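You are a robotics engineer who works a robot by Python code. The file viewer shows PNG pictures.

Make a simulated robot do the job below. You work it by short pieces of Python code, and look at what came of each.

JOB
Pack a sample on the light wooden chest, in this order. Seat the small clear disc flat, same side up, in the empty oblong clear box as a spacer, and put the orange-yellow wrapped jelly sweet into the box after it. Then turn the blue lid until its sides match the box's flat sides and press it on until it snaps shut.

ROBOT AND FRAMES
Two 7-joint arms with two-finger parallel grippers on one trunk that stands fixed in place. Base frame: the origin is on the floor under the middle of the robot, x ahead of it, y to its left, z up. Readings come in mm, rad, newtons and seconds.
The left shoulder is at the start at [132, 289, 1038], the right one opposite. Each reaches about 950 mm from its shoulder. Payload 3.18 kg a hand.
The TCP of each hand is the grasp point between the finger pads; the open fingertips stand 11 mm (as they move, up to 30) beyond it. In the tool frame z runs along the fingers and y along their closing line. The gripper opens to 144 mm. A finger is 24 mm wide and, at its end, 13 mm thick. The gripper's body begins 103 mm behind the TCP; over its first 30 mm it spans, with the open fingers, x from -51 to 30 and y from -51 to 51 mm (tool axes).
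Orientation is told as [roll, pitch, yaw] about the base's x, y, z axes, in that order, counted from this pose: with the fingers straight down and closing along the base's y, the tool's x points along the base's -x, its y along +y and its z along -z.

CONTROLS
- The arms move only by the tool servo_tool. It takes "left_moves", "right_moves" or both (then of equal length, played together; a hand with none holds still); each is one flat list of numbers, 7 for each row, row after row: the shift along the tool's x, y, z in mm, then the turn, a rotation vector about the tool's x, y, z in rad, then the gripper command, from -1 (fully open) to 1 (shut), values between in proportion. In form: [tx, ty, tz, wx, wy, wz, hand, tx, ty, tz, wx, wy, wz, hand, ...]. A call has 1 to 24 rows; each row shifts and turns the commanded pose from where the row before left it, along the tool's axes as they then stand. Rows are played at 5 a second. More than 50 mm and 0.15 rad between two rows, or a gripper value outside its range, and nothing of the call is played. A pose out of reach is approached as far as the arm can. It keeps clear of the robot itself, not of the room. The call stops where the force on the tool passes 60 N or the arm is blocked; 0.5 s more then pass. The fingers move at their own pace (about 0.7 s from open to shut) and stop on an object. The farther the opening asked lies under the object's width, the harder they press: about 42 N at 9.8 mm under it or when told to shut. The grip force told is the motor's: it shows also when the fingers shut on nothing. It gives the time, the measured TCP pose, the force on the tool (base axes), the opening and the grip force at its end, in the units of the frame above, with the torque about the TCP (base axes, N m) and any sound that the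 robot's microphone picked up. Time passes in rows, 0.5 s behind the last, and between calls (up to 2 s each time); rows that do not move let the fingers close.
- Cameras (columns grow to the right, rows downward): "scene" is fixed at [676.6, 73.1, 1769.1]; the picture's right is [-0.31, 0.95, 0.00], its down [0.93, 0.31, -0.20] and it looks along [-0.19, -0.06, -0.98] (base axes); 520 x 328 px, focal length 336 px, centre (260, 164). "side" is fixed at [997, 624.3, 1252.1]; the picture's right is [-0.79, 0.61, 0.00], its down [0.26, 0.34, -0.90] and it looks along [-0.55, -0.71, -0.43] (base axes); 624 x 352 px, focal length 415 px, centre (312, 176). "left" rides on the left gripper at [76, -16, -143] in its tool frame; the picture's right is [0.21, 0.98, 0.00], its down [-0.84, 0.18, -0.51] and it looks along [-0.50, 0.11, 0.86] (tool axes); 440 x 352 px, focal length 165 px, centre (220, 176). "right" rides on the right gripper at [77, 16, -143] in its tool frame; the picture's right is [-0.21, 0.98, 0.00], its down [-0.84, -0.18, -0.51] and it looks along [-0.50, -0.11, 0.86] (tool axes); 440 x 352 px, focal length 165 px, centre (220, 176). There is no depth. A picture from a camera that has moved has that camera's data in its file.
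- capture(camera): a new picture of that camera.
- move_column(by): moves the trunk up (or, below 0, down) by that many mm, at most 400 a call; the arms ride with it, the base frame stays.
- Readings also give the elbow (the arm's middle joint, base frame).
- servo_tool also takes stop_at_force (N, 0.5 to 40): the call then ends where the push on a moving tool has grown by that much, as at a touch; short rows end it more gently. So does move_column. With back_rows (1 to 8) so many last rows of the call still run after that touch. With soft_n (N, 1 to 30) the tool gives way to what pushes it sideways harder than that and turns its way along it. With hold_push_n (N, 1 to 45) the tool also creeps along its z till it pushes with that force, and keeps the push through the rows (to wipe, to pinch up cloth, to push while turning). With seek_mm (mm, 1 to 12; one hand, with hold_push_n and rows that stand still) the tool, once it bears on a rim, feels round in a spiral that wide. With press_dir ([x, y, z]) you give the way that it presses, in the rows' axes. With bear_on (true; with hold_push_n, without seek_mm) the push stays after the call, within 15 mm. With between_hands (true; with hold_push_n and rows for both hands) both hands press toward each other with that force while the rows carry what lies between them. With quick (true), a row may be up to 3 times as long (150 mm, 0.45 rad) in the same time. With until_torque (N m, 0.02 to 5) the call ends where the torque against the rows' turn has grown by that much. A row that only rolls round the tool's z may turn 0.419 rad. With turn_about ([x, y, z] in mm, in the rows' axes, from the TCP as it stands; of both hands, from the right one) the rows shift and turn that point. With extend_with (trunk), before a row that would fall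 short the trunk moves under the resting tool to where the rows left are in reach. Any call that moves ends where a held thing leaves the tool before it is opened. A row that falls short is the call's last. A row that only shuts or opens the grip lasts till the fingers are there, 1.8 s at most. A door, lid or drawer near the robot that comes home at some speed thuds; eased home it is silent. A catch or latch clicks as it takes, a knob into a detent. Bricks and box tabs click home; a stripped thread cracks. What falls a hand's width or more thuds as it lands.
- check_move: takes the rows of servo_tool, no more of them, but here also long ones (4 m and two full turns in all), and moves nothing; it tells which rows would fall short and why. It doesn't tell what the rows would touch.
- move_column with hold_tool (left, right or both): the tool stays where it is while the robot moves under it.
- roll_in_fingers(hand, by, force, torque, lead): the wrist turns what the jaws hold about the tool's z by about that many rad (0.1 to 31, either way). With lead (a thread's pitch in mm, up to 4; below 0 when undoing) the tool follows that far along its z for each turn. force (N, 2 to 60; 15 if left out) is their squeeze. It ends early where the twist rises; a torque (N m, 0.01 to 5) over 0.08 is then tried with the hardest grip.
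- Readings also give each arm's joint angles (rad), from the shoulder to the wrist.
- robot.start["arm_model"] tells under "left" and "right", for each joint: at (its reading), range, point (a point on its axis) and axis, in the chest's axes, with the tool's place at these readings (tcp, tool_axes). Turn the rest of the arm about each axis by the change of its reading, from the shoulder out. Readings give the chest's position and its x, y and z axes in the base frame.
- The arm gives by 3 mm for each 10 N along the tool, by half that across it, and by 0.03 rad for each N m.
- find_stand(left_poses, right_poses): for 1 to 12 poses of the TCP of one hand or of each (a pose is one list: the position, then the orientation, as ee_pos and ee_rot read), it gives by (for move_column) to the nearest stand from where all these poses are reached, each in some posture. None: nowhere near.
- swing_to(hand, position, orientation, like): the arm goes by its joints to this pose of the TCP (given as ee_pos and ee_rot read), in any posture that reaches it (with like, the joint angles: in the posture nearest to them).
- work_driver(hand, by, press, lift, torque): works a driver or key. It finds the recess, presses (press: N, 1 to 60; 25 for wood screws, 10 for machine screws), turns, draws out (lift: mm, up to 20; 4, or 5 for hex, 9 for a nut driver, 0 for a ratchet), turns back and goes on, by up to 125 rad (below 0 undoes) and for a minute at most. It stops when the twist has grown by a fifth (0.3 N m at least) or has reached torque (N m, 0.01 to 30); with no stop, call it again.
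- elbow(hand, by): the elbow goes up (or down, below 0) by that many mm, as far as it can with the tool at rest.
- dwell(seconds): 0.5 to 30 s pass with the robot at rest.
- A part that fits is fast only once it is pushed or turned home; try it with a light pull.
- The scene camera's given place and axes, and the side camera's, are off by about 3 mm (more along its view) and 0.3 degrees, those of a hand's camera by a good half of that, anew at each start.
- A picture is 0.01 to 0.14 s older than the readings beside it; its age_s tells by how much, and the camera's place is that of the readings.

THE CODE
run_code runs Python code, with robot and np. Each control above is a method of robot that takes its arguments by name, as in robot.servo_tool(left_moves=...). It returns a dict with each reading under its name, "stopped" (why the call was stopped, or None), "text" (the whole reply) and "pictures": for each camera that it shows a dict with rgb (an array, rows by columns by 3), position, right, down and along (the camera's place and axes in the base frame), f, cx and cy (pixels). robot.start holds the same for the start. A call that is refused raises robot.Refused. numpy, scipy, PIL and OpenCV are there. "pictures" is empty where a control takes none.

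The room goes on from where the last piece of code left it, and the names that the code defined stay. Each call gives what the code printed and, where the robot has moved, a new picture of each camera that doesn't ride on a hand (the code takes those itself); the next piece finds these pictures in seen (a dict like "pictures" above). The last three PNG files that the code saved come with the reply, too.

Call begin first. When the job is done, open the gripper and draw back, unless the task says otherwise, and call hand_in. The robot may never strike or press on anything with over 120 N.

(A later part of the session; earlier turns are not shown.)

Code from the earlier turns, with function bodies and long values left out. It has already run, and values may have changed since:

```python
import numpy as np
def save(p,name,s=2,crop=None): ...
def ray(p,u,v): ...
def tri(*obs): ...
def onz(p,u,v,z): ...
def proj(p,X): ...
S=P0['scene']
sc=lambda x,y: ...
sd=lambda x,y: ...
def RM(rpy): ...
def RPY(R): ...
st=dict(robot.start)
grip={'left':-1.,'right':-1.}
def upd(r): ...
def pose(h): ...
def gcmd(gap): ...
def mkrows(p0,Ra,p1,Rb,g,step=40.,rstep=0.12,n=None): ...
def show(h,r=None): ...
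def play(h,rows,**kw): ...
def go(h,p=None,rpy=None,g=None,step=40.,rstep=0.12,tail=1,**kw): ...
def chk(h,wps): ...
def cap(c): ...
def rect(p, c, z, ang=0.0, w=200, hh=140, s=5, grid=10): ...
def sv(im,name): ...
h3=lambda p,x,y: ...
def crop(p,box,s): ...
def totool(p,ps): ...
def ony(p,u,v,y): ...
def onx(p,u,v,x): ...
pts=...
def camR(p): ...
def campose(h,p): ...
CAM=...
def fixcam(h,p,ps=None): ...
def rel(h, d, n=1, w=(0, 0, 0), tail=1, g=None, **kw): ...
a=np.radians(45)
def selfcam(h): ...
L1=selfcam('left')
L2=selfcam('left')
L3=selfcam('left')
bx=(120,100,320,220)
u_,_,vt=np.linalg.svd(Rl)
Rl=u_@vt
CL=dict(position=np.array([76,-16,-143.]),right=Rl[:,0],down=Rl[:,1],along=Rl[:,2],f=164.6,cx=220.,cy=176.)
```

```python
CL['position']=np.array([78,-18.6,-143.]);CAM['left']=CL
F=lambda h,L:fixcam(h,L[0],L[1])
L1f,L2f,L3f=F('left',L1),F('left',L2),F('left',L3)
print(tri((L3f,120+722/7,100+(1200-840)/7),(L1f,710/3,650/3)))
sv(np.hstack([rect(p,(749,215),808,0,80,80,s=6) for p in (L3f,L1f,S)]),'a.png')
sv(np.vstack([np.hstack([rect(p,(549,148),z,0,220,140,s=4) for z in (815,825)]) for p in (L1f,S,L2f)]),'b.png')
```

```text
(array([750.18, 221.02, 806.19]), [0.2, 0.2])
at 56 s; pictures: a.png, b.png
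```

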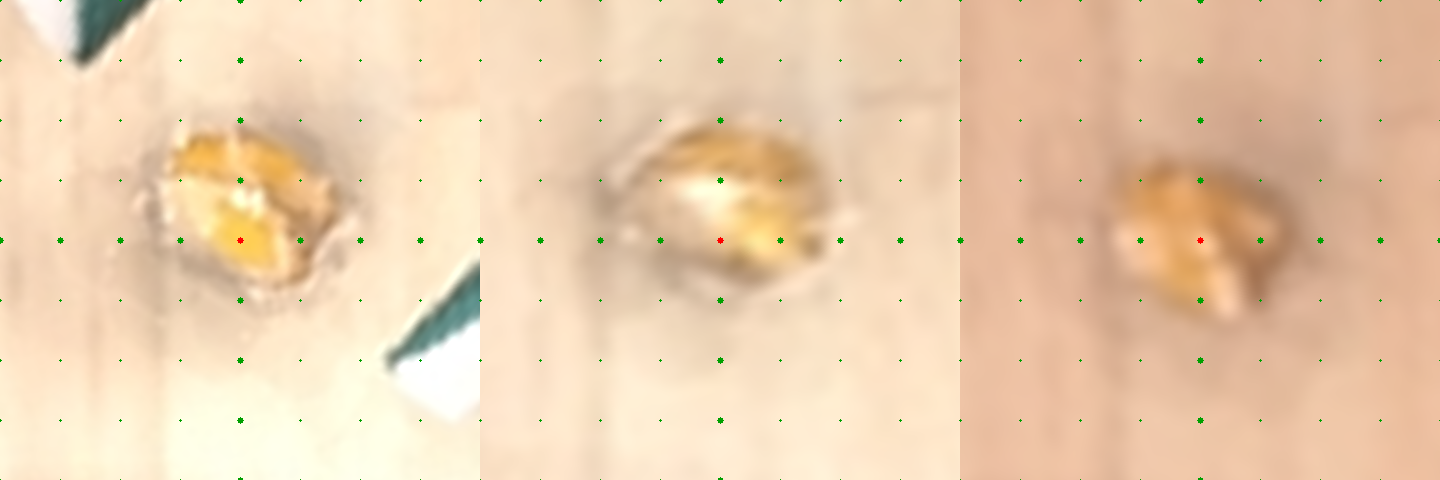

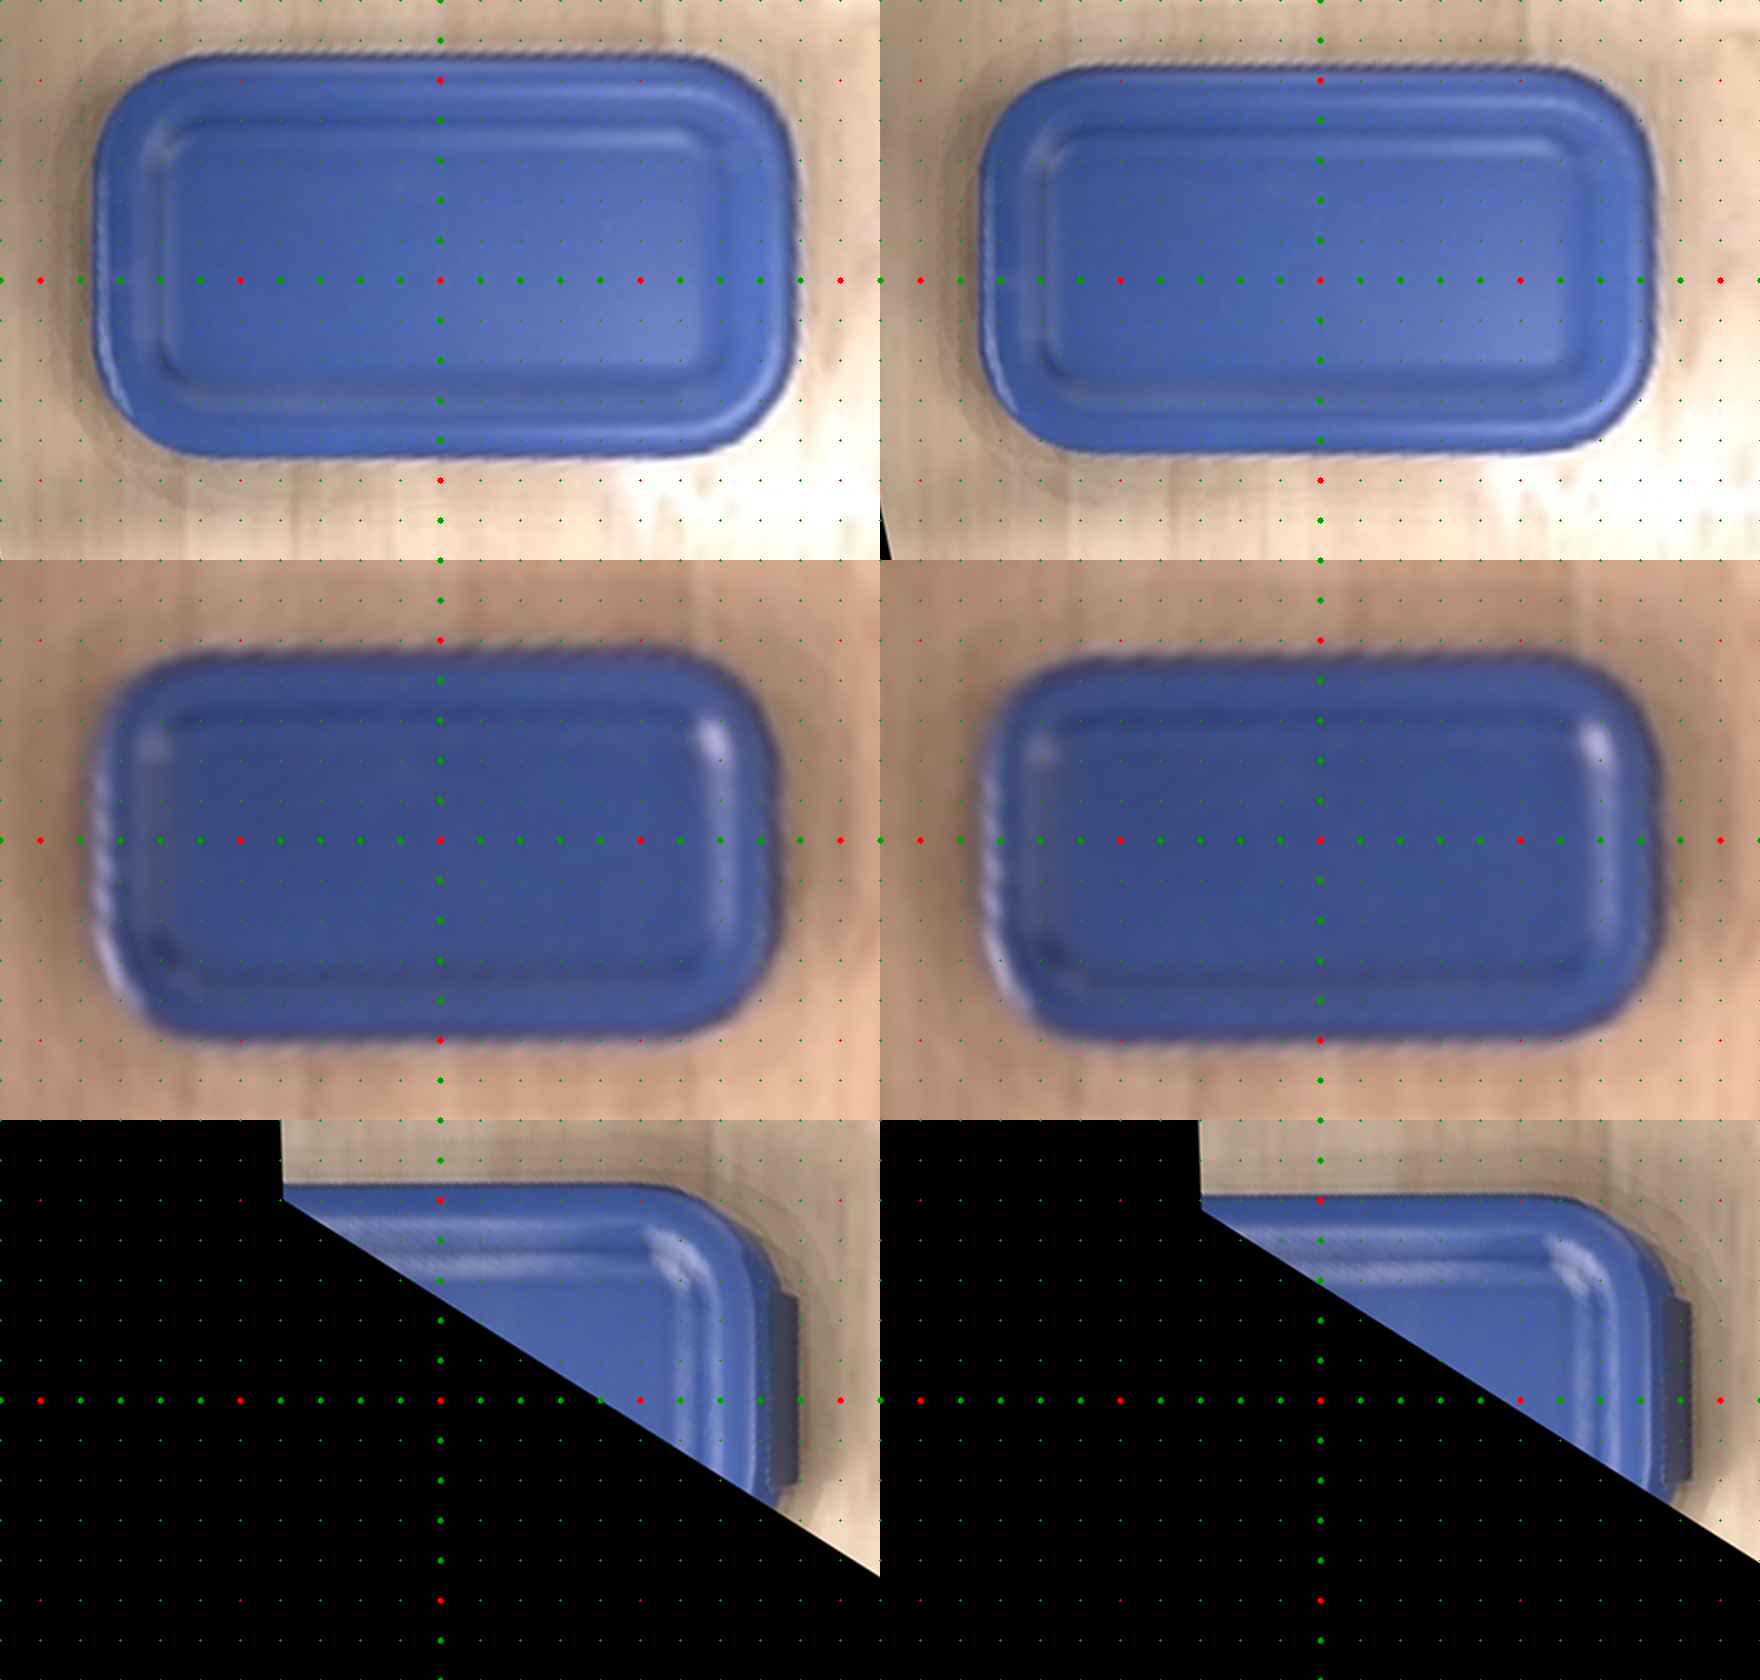

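```python
chk('left',[([750,220,880],[0,0,1.7]),([750,220,880],[0,0,2.6]),([750,220,830],[0,0,2.6]),([750,220,930],[0,0,2.6]),([525,-51,930],[0,0,2.356]),([525,-51,840],[0,0,2.356])])
go('left',[750,220,878],[0,0,2.6],g=gcmd(48),tail=2)
go('left',[750,220,862],[0,0,2.6],step=8,tail=2)
L4=selfcam('left');L4f=F('left',L4)
sv(crop(L4[0],bx,6),'a.png')
sv(np.hstack([rect(p,(750,220),808,2.6-np.pi/2,80,80,s=6) for p in (L4f,L3f,L1f)]),'b.png')
```

```text
every row is in reach
left t 59.6 pos [752.4, 220.2, 876.3] rot [0.002, 0.001, 2.603] F [-0.3, -0.6, -0.6] T [0.0, -0.02, 0.03] gap 47.7 gf 0.4 stop None
   > left joints allow a turn about the tool's z of: [2.443, -3.84]
left t 60.6 pos [748.7, 220.1, 866.9] rot [0.0, 0.003, 2.601] F [0.1, 0.2, 0.1] T [0.0, -0.02, 0.0] gap 47.7 gf 0.2 stop None
   > left joints allow a turn about the tool's z of: [2.443, -3.84]
at 61 s; pictures: scene, side, a.png, b.png
```

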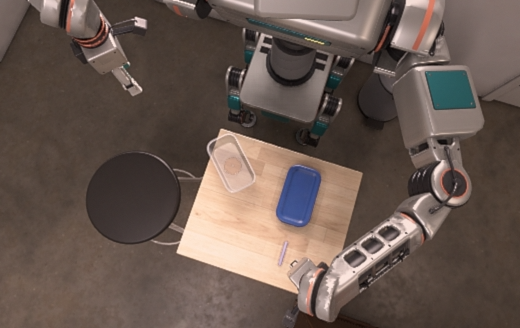

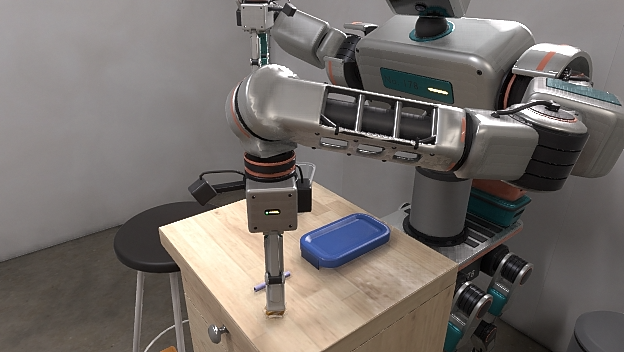

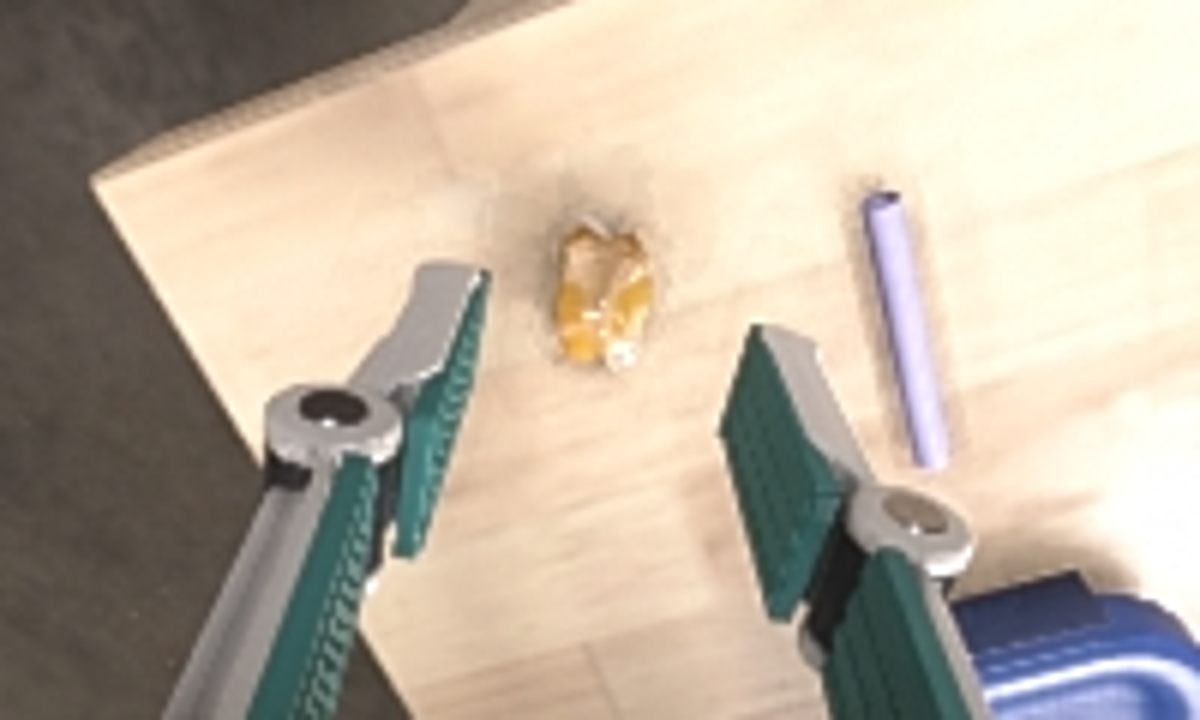

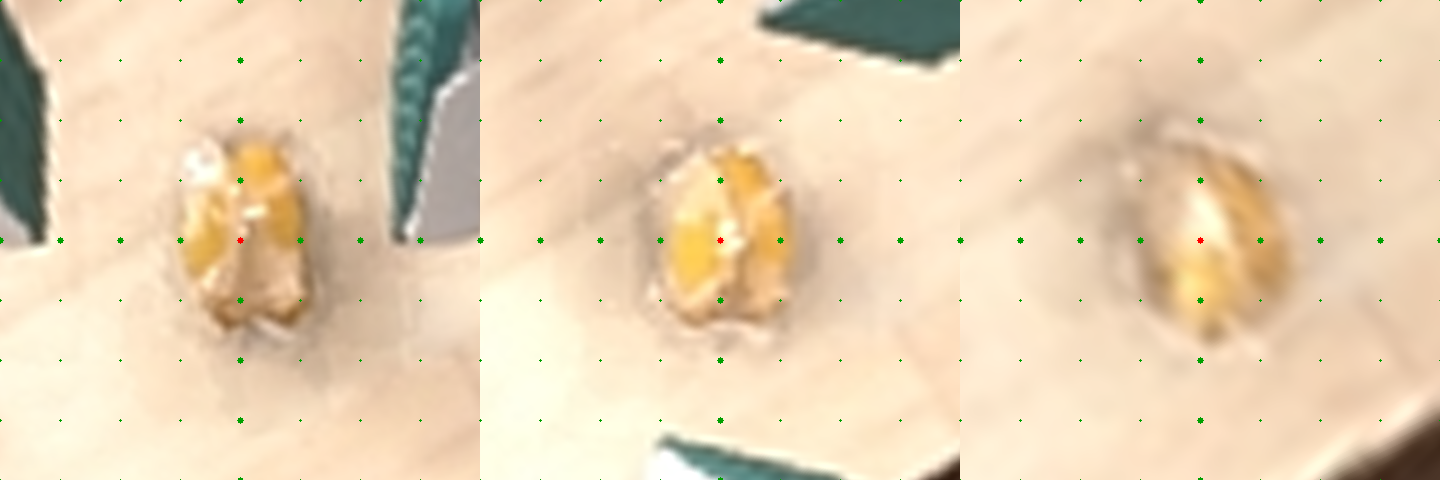

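```python
rel('left',[1,0.8,-25],n=6,stop_at_force=4)
if not st['stopped']:
    rel('left',[0,0,-16],n=14,stop_at_force=3)
rel('left',[0,0,1.5],n=1)
L5=selfcam('left')
grip['left']=gcmd(17)
play('left',[[0]*6+[gcmd(g)] for g in (40,33,28,24,20,17,17,17,17)])
L6=selfcam('left')
sv(np.vstack([crop(L5[0],bx,5),crop(L6[0],bx,5)]),'a.png')
```

```text
left t 62.4 pos [750.5, 219.5, 840.0] rot [0.0, 0.003, 2.601] F [0.2, -0.6, 0.6] T [-0.01, 0.0, -0.02] gap 47.7 gf 0.0 stop None
   > left joints allow a turn about the tool's z of: [2.443, -3.84]
left t 65.2 pos [750.7, 220.0, 830.6] rot [0.0, 0.003, 2.601] F [0.3, 0.3, 0.7] T [0.03, -0.05, 0.01] gap 47.7 gf 0.0 stop stopped in row 11 (left hand): the force on the tool changed by as much as was asked; the commanded pose now lies on the row's line, as far along as the tool got
   > left joints allow a turn about the tool's z of: [2.443, -3.665]
   > stopped in row 11 (left hand): the force on the tool changed by as much as was asked; the commanded pose now lies on the row's line, as far along as the tool got
left t 65.7 pos [750.0, 221.7, 830.5] rot [0.0, 0.003, 2.601] F [-0.8, -0.3, -0.2] T [-0.01, -0.01, 0.0] gap 47.7 gf 0.1 stop None
   > left joints allow a turn about the tool's z of: [2.443, -3.665]
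left t 68.3 pos [750.7, 221.4, 831.3] rot [0.002, 0.002, 2.597] F [0.4, 0.3, -0.3] T [-0.02, -0.01, 0.0] gap 17.6 gf 3.1 stop None
   > left joints allow a turn about the tool's z of: [2.443, -3.665]
at 68 s; pictures: scene, side, a.png
```

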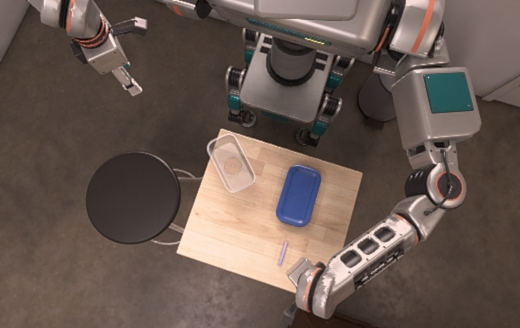

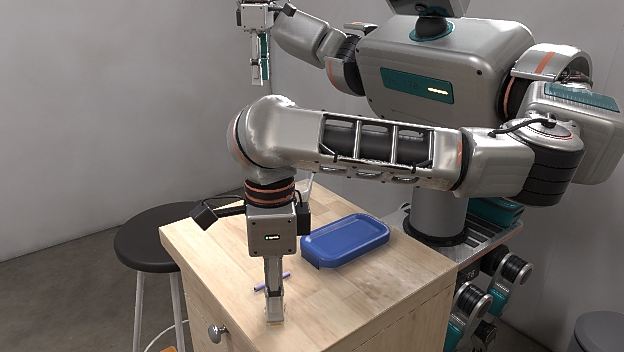

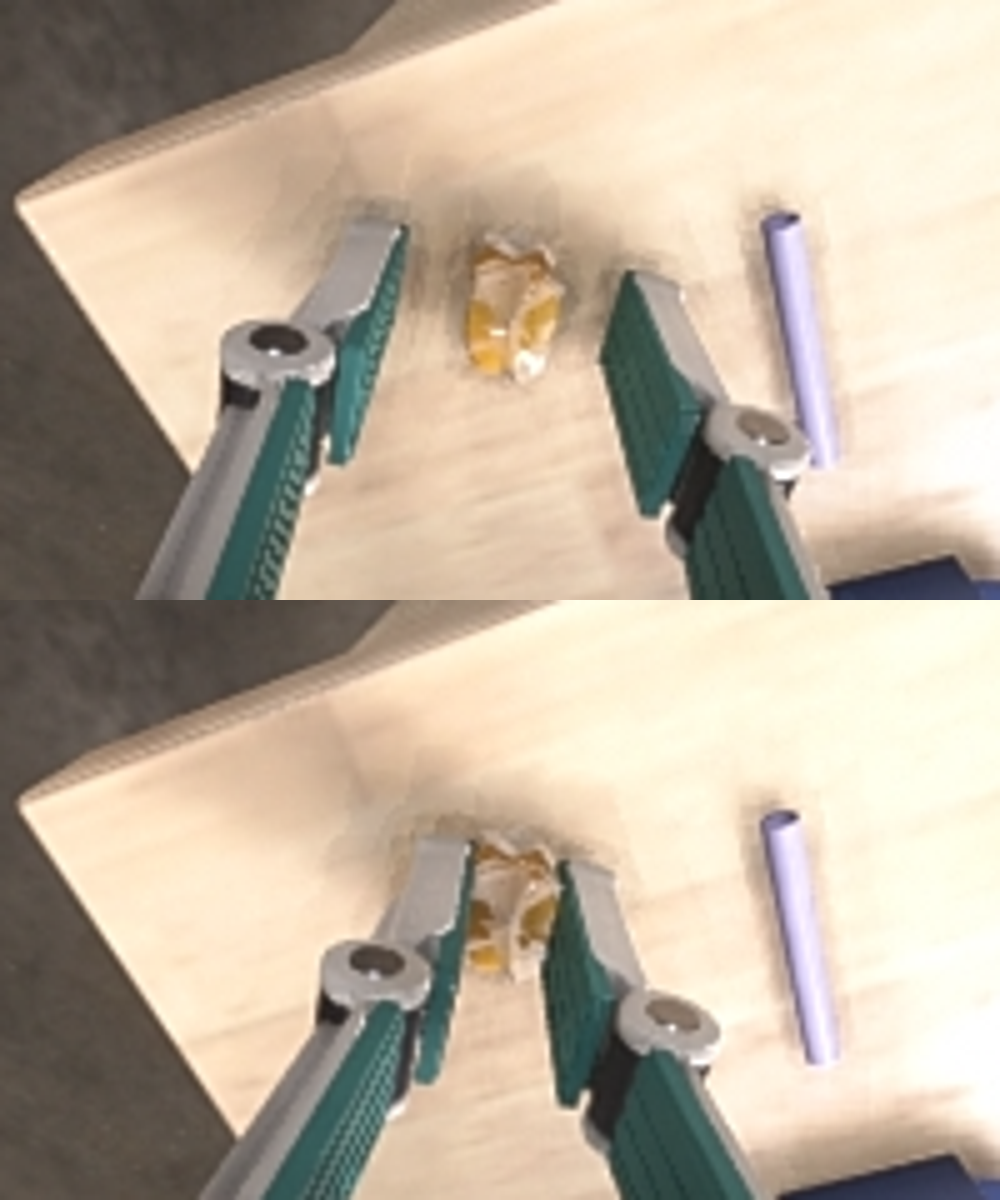

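```python
go('left',g=gcmd(13.9),tail=4)
rel('left',[0,0,25],n=5)
L7=selfcam('left')
sv(crop(L7[0],bx,5),'a.png')
sv(crop(cap('side'),(230,260,330,340),8),'b.png')
```

```text
left t 69.7 pos [750.7, 221.4, 831.2] rot [0.002, 0.002, 2.597] F [-0.1, -0.4, -0.5] T [0.0, -0.01, 0.0] gap 17.6 gf 13.8 stop None
   > left joints allow a turn about the tool's z of: [2.443, -3.665]
left t 71.1 pos [751.4, 220.0, 856.6] rot [0.002, 0.003, 2.599] F [-0.4, -0.3, -0.4] T [0.02, 0.02, 0.0] gap 17.6 gf 14.2 stop None
   > left joints allow a turn about the tool's z of: [2.443, -3.84]
at 71 s; pictures: scene, side, a.png, b.png
```

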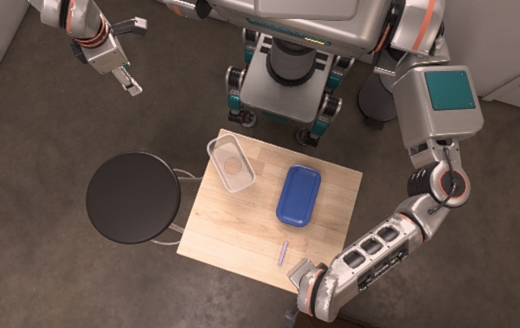

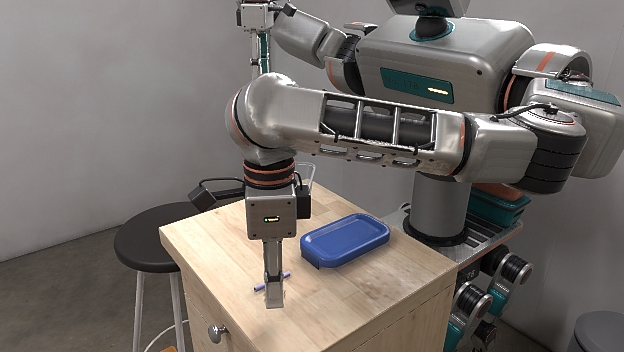

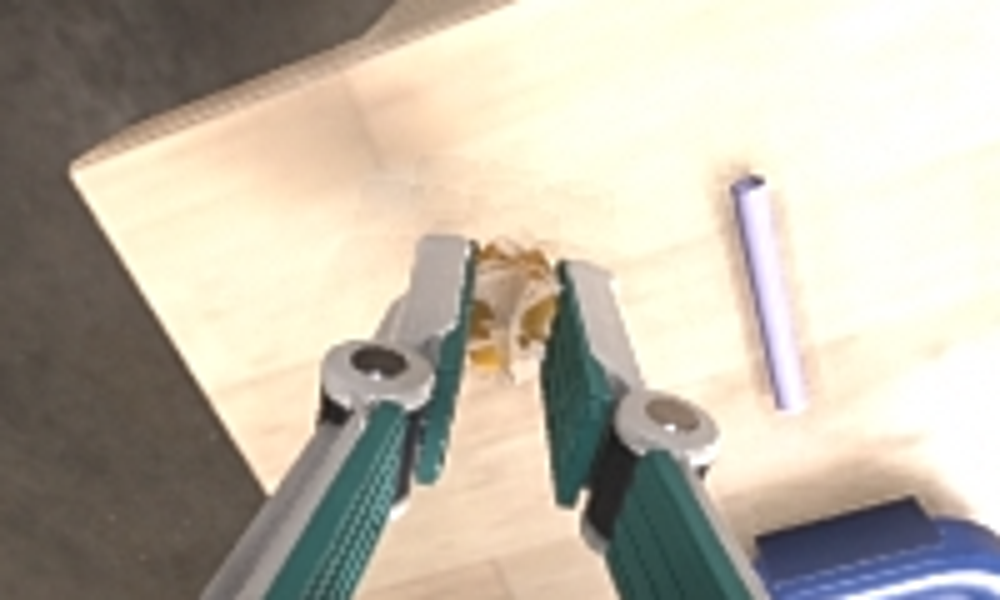

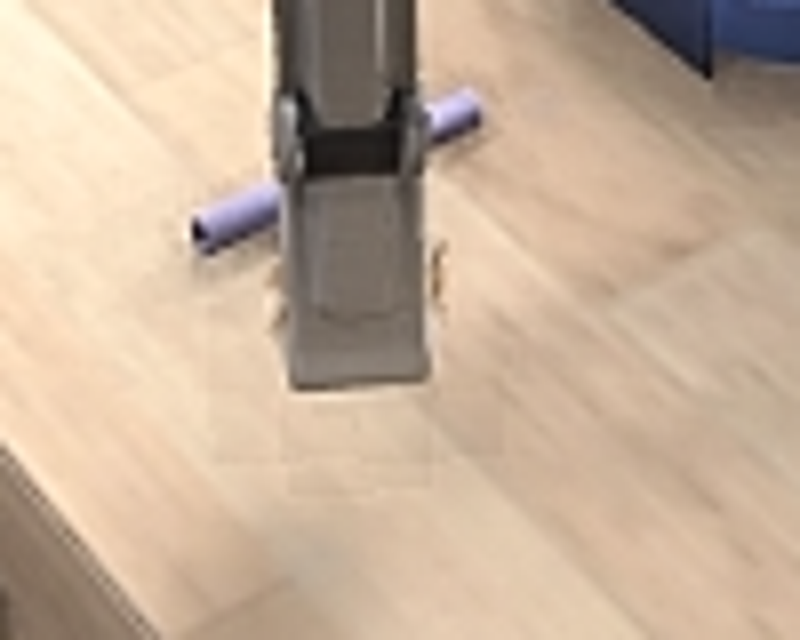

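```python
rel('left',[0,0,70],n=4)
go('left',[525,-51,925],[0,0,2.356],step=20,tail=2)
L8=selfcam('left');L8f=F('left',L8)
sv(np.hstack([rect(L8f,(525,-51),z,a,s=4) for z in (806,859)]),'a.png')
```

```text
left t 72.5 pos [751.8, 221.6, 927.6] rot [0.003, 0.002, 2.599] F [0.1, -0.1, -0.5] T [0.04, 0.03, -0.01] gap 17.6 gf 14.3 stop None
   > left joints allow a turn about the tool's z of: [2.443, -3.84]
left t 76.5 pos [522.0, -53.0, 924.5] rot [-0.004, -0.007, 2.357] F [1.3, 1.4, -0.7] T [0.04, 0.03, 0.02] gap 17.6 gf 14.1 stop None
   > left joints allow a turn about the tool's z of: [3.142, -3.316]
at 77 s; pictures: scene, side, a.png
```

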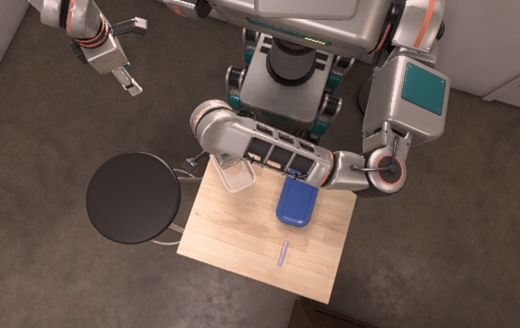

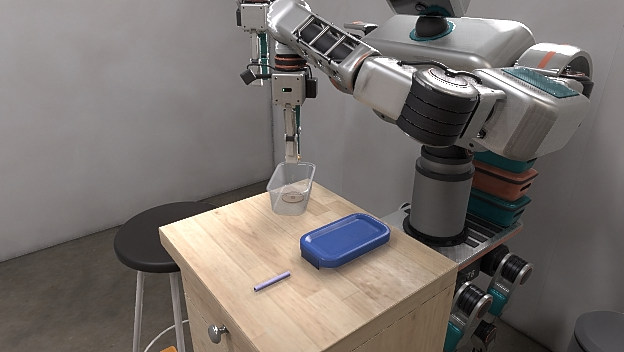

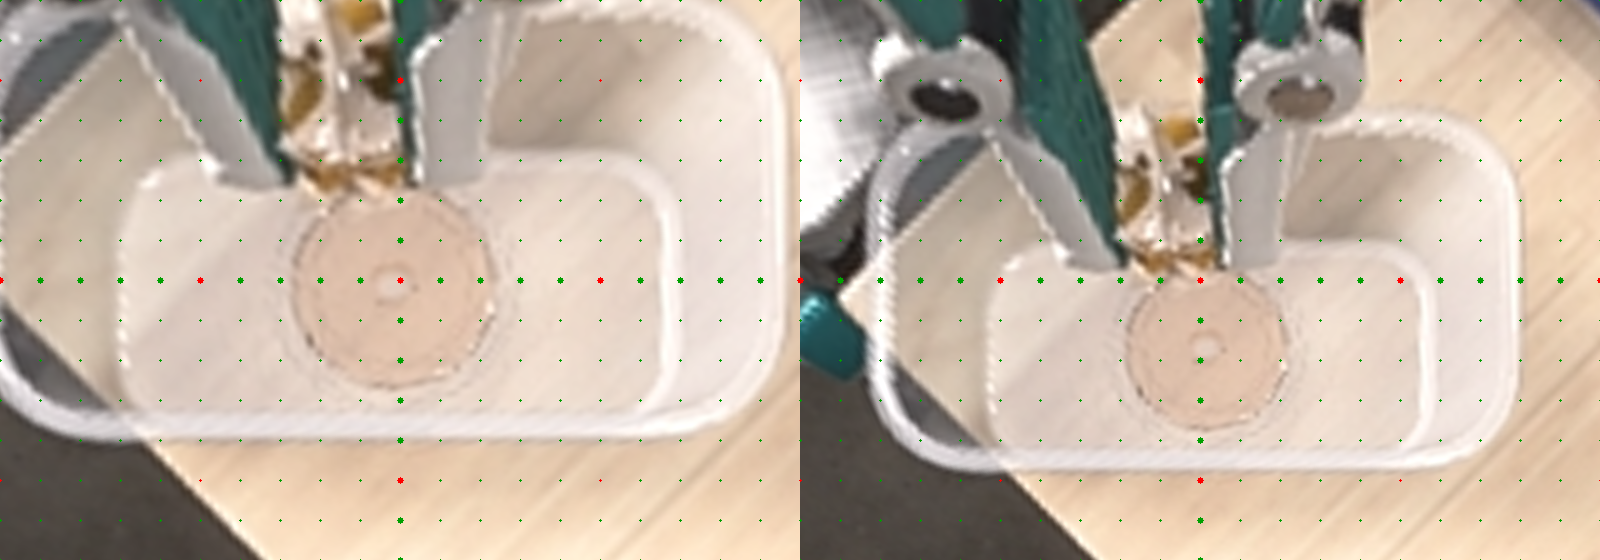

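```python
go('left',[525,-53,853],[0,0,2.356],step=5,stop_at_force=4)
if not st['stopped']:
    rel('left',[0,0,-20],n=20,stop_at_force=2.5)
L9=selfcam('left')
sv(crop(L9[0],(120,70,320,220),6),'a.png')
sv(crop(cap('side'),(255,130,335,220),10),'b.png')
print(st['left_elbow'])
```

```text
left t 80.0 pos [525.4, -51.6, 850.1] rot [0.001, 0.0, 2.358] F [0.4, 0.6, -0.3] T [0.01, -0.01, -0.03] gap 17.6 gf 14.3 stop None
   > left joints allow a turn about the tool's z of: [3.142, -3.316]
left t 83.2 pos [526.2, -51.9, 840.0] rot [0.001, 0.002, 2.358] F [-0.1, 1.2, 0.5] T [0.01, -0.04, -0.02] gap 17.6 gf 13.9 stop stopped in row 13 (left hand): the force on the tool changed by as much as was asked; the commanded pose now lies on the row's line, as far along as the tool got
   > left joints allow a turn about the tool's z of: [3.142, -3.316]
   > stopped in row 13 (left hand): the force on the tool changed by as much as was asked; the commanded pose now lies on the row's line, as far along as the tool got
[496.3, 273.7, 1020.0]
at 83 s; pictures: scene, side, a.png, b.png
```

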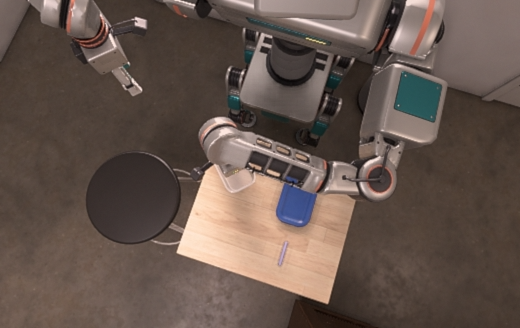

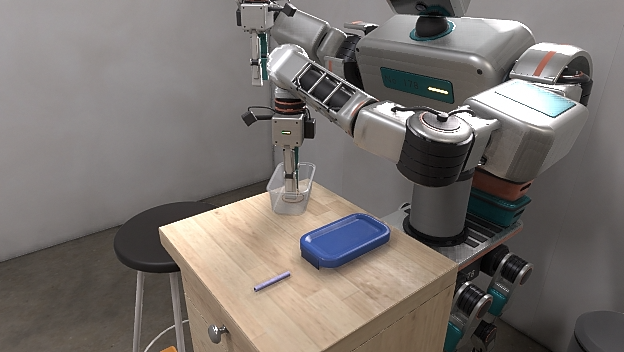

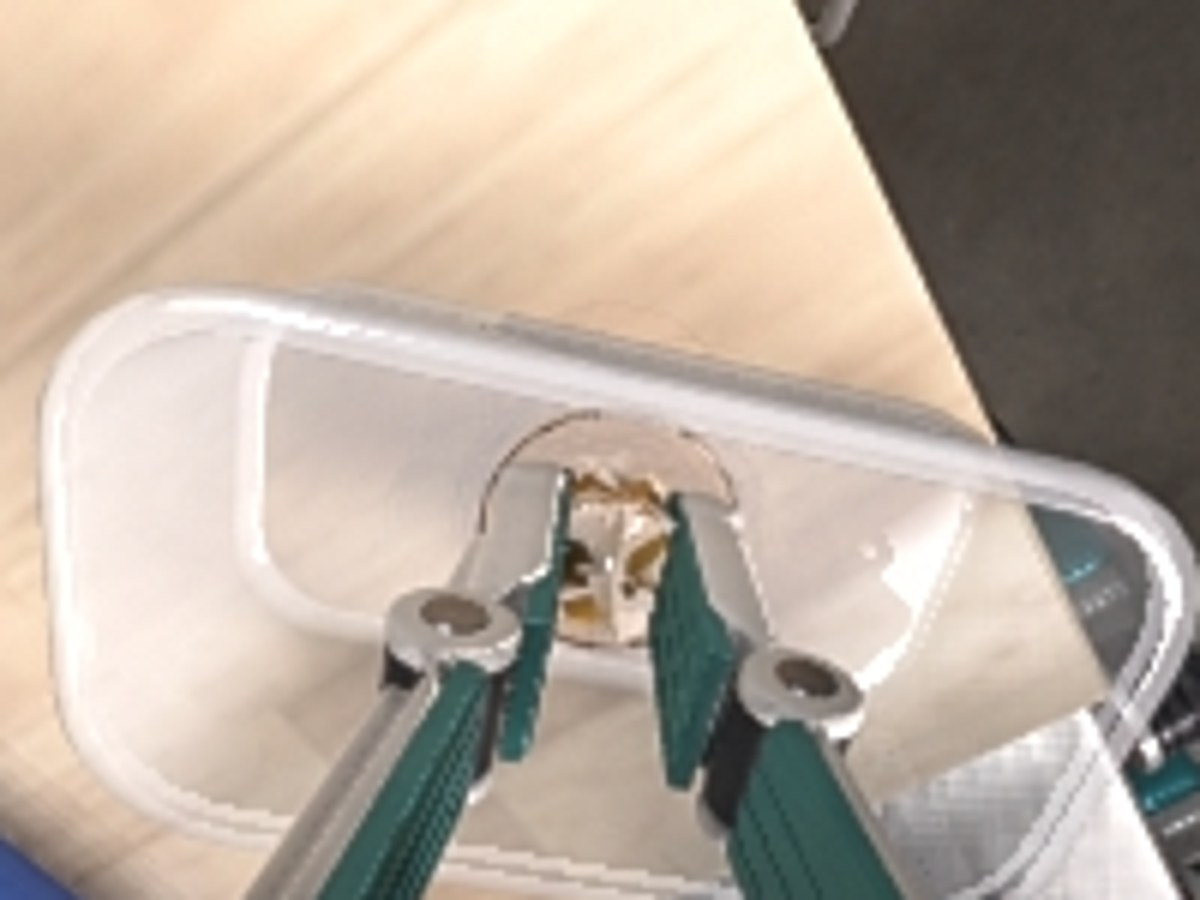

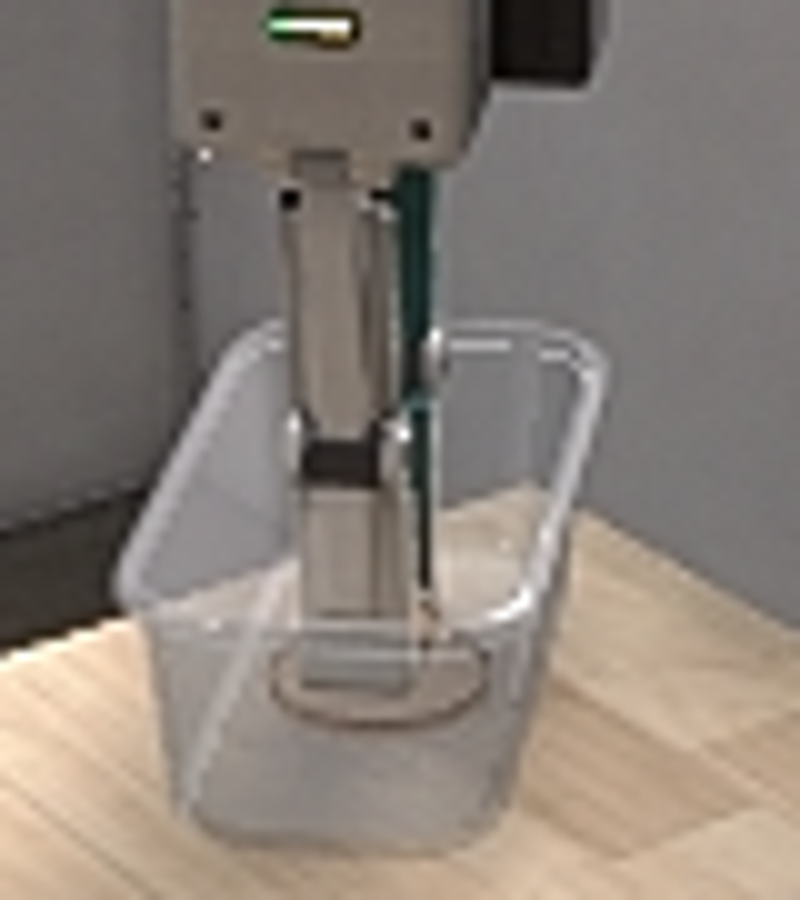

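```python
grip['left']=gcmd(38)
play('left',[[0]*6+[gcmd(g)] for g in (18,22,26,32,38,38,38)])
rel('left',[0,0,15],n=4)
rel('left',[0,0,70],n=5,tail=2)
L10=selfcam('left');L10f=F('left',L10)
sv(crop(L10[0],(120,70,320,220),6),'a.png')
sv(crop(cap('side'),(255,130,335,220),10),'b.png')
```

```text
left t 85.0 pos [526.1, -51.9, 840.0] rot [0.001, 0.002, 2.358] F [-0.2, -0.3, -0.4] T [0.01, 0.0, 0.04] gap 38.2 gf 0.0 stop None
   > left joints allow a turn about the tool's z of: [3.142, -3.316]
left t 86.2 pos [525.9, -51.5, 855.4] rot [0.001, 0.002, 2.358] F [-0.2, -0.2, -0.4] T [-0.01, 0.01, 0.0] gap 38.2 gf 0.1 stop None
   > left joints allow a turn about the tool's z of: [3.142, -3.316]
left t 87.7 pos [527.6, -52.7, 925.7] rot [0.001, 0.002, 2.358] F [0.2, 0.0, 0.2] T [-0.02, 0.01, 0.03] gap 38.2 gf 0.2 stop None
   > left joints allow a turn about the tool's z of: [3.142, -3.316]
at 88 s; pictures: scene, side, a.png, b.png
```

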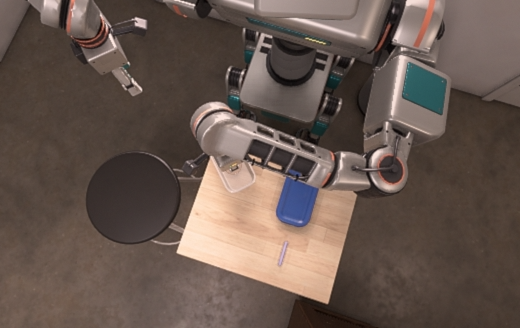

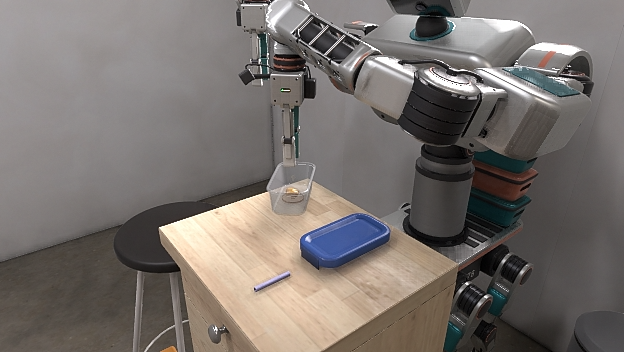

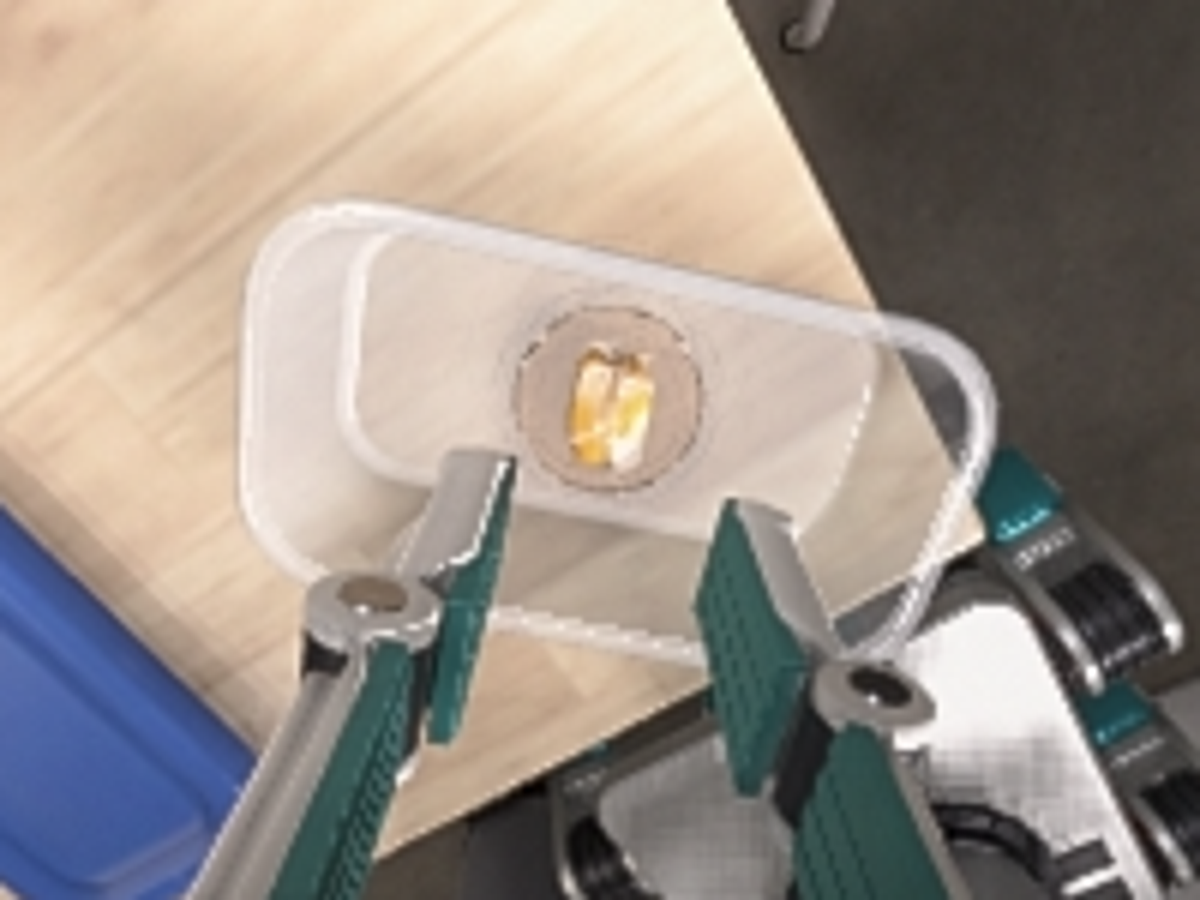

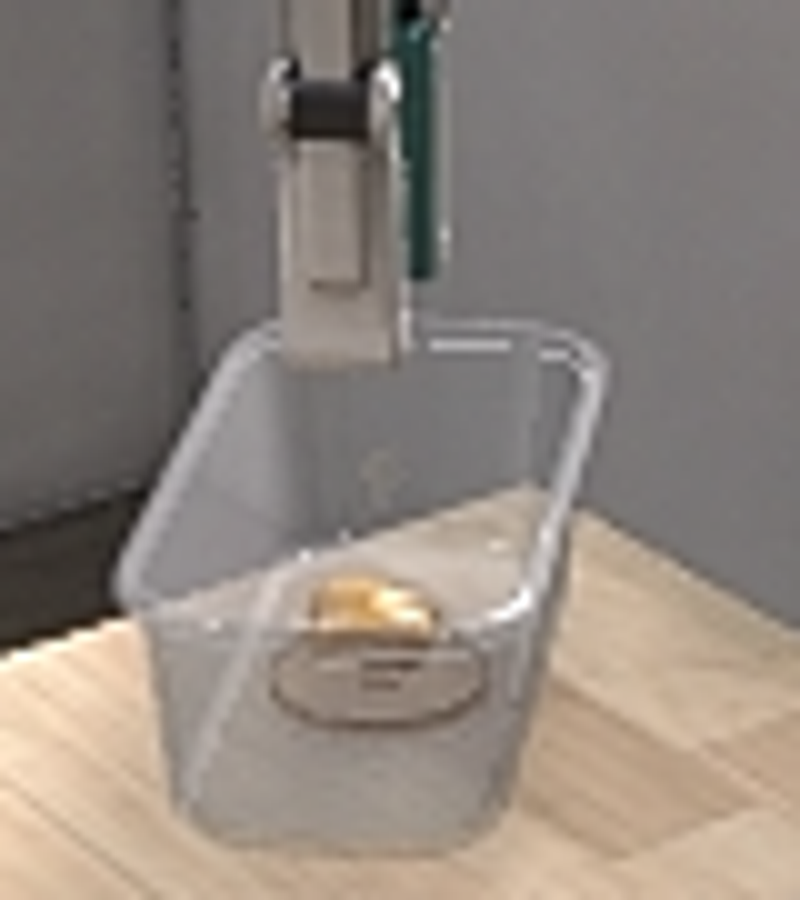

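```python
go('left',[525,-52,935],[0,0,0.785],g=-1,tail=3)
V=[]
V.append(selfcam('left'))
go('left',[560,-17,925],[0,0,0.785],step=15,tail=3);V.append(selfcam('left'))
go('left',[590,13,925],[0,0,0.785],step=15,tail=3);V.append(selfcam('left'))
go('left',[540,-37,905],[0,0,0.785],step=15,tail=3);V.append(selfcam('left'))
ims=[rect(F('left',L),(525,-52),859,a,s=4) for L in V]
sv(np.vstack([np.hstack(ims[:2]),np.hstack(ims[2:])]),'a.png')
save(V[3][0],'b.png',3)
```

```text
left t 91.1 pos [522.2, -50.5, 934.7] rot [-0.002, -0.002, 0.778] F [0.0, 0.0, -0.3] T [0.02, 0.0, -0.01] gap 143.6 gf 0.1 stop None
   > left joints allow a turn about the tool's z of: [1.396, -4.887]
left t 92.6 pos [562.1, -17.5, 924.3] rot [-0.001, 0.0, 0.786] F [0.3, 0.0, -0.1] T [0.01, -0.02, 0.0] gap 143.6 gf 0.1 stop None
   > left joints allow a turn about the tool's z of: [1.396, -5.061]
left t 94.1 pos [589.0, 12.9, 926.8] rot [-0.001, -0.001, 0.786] F [-0.2, 0.2, -0.5] T [0.03, -0.01, 0.03] gap 143.6 gf 0.1 stop None
   > left joints allow a turn about the tool's z of: [1.222, -5.061]
left t 95.8 pos [540.9, -37.4, 904.5] rot [0.003, 0.005, 0.788] F [-1.3, -0.3, 0.3] T [-0.01, 0.02, 0.0] gap 143.6 gf 0.2 stop None
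   > left joints allow a turn about the tool's z of: [1.396, -4.887]
at 96 s; pictures: scene, side, a.png, b.png
```

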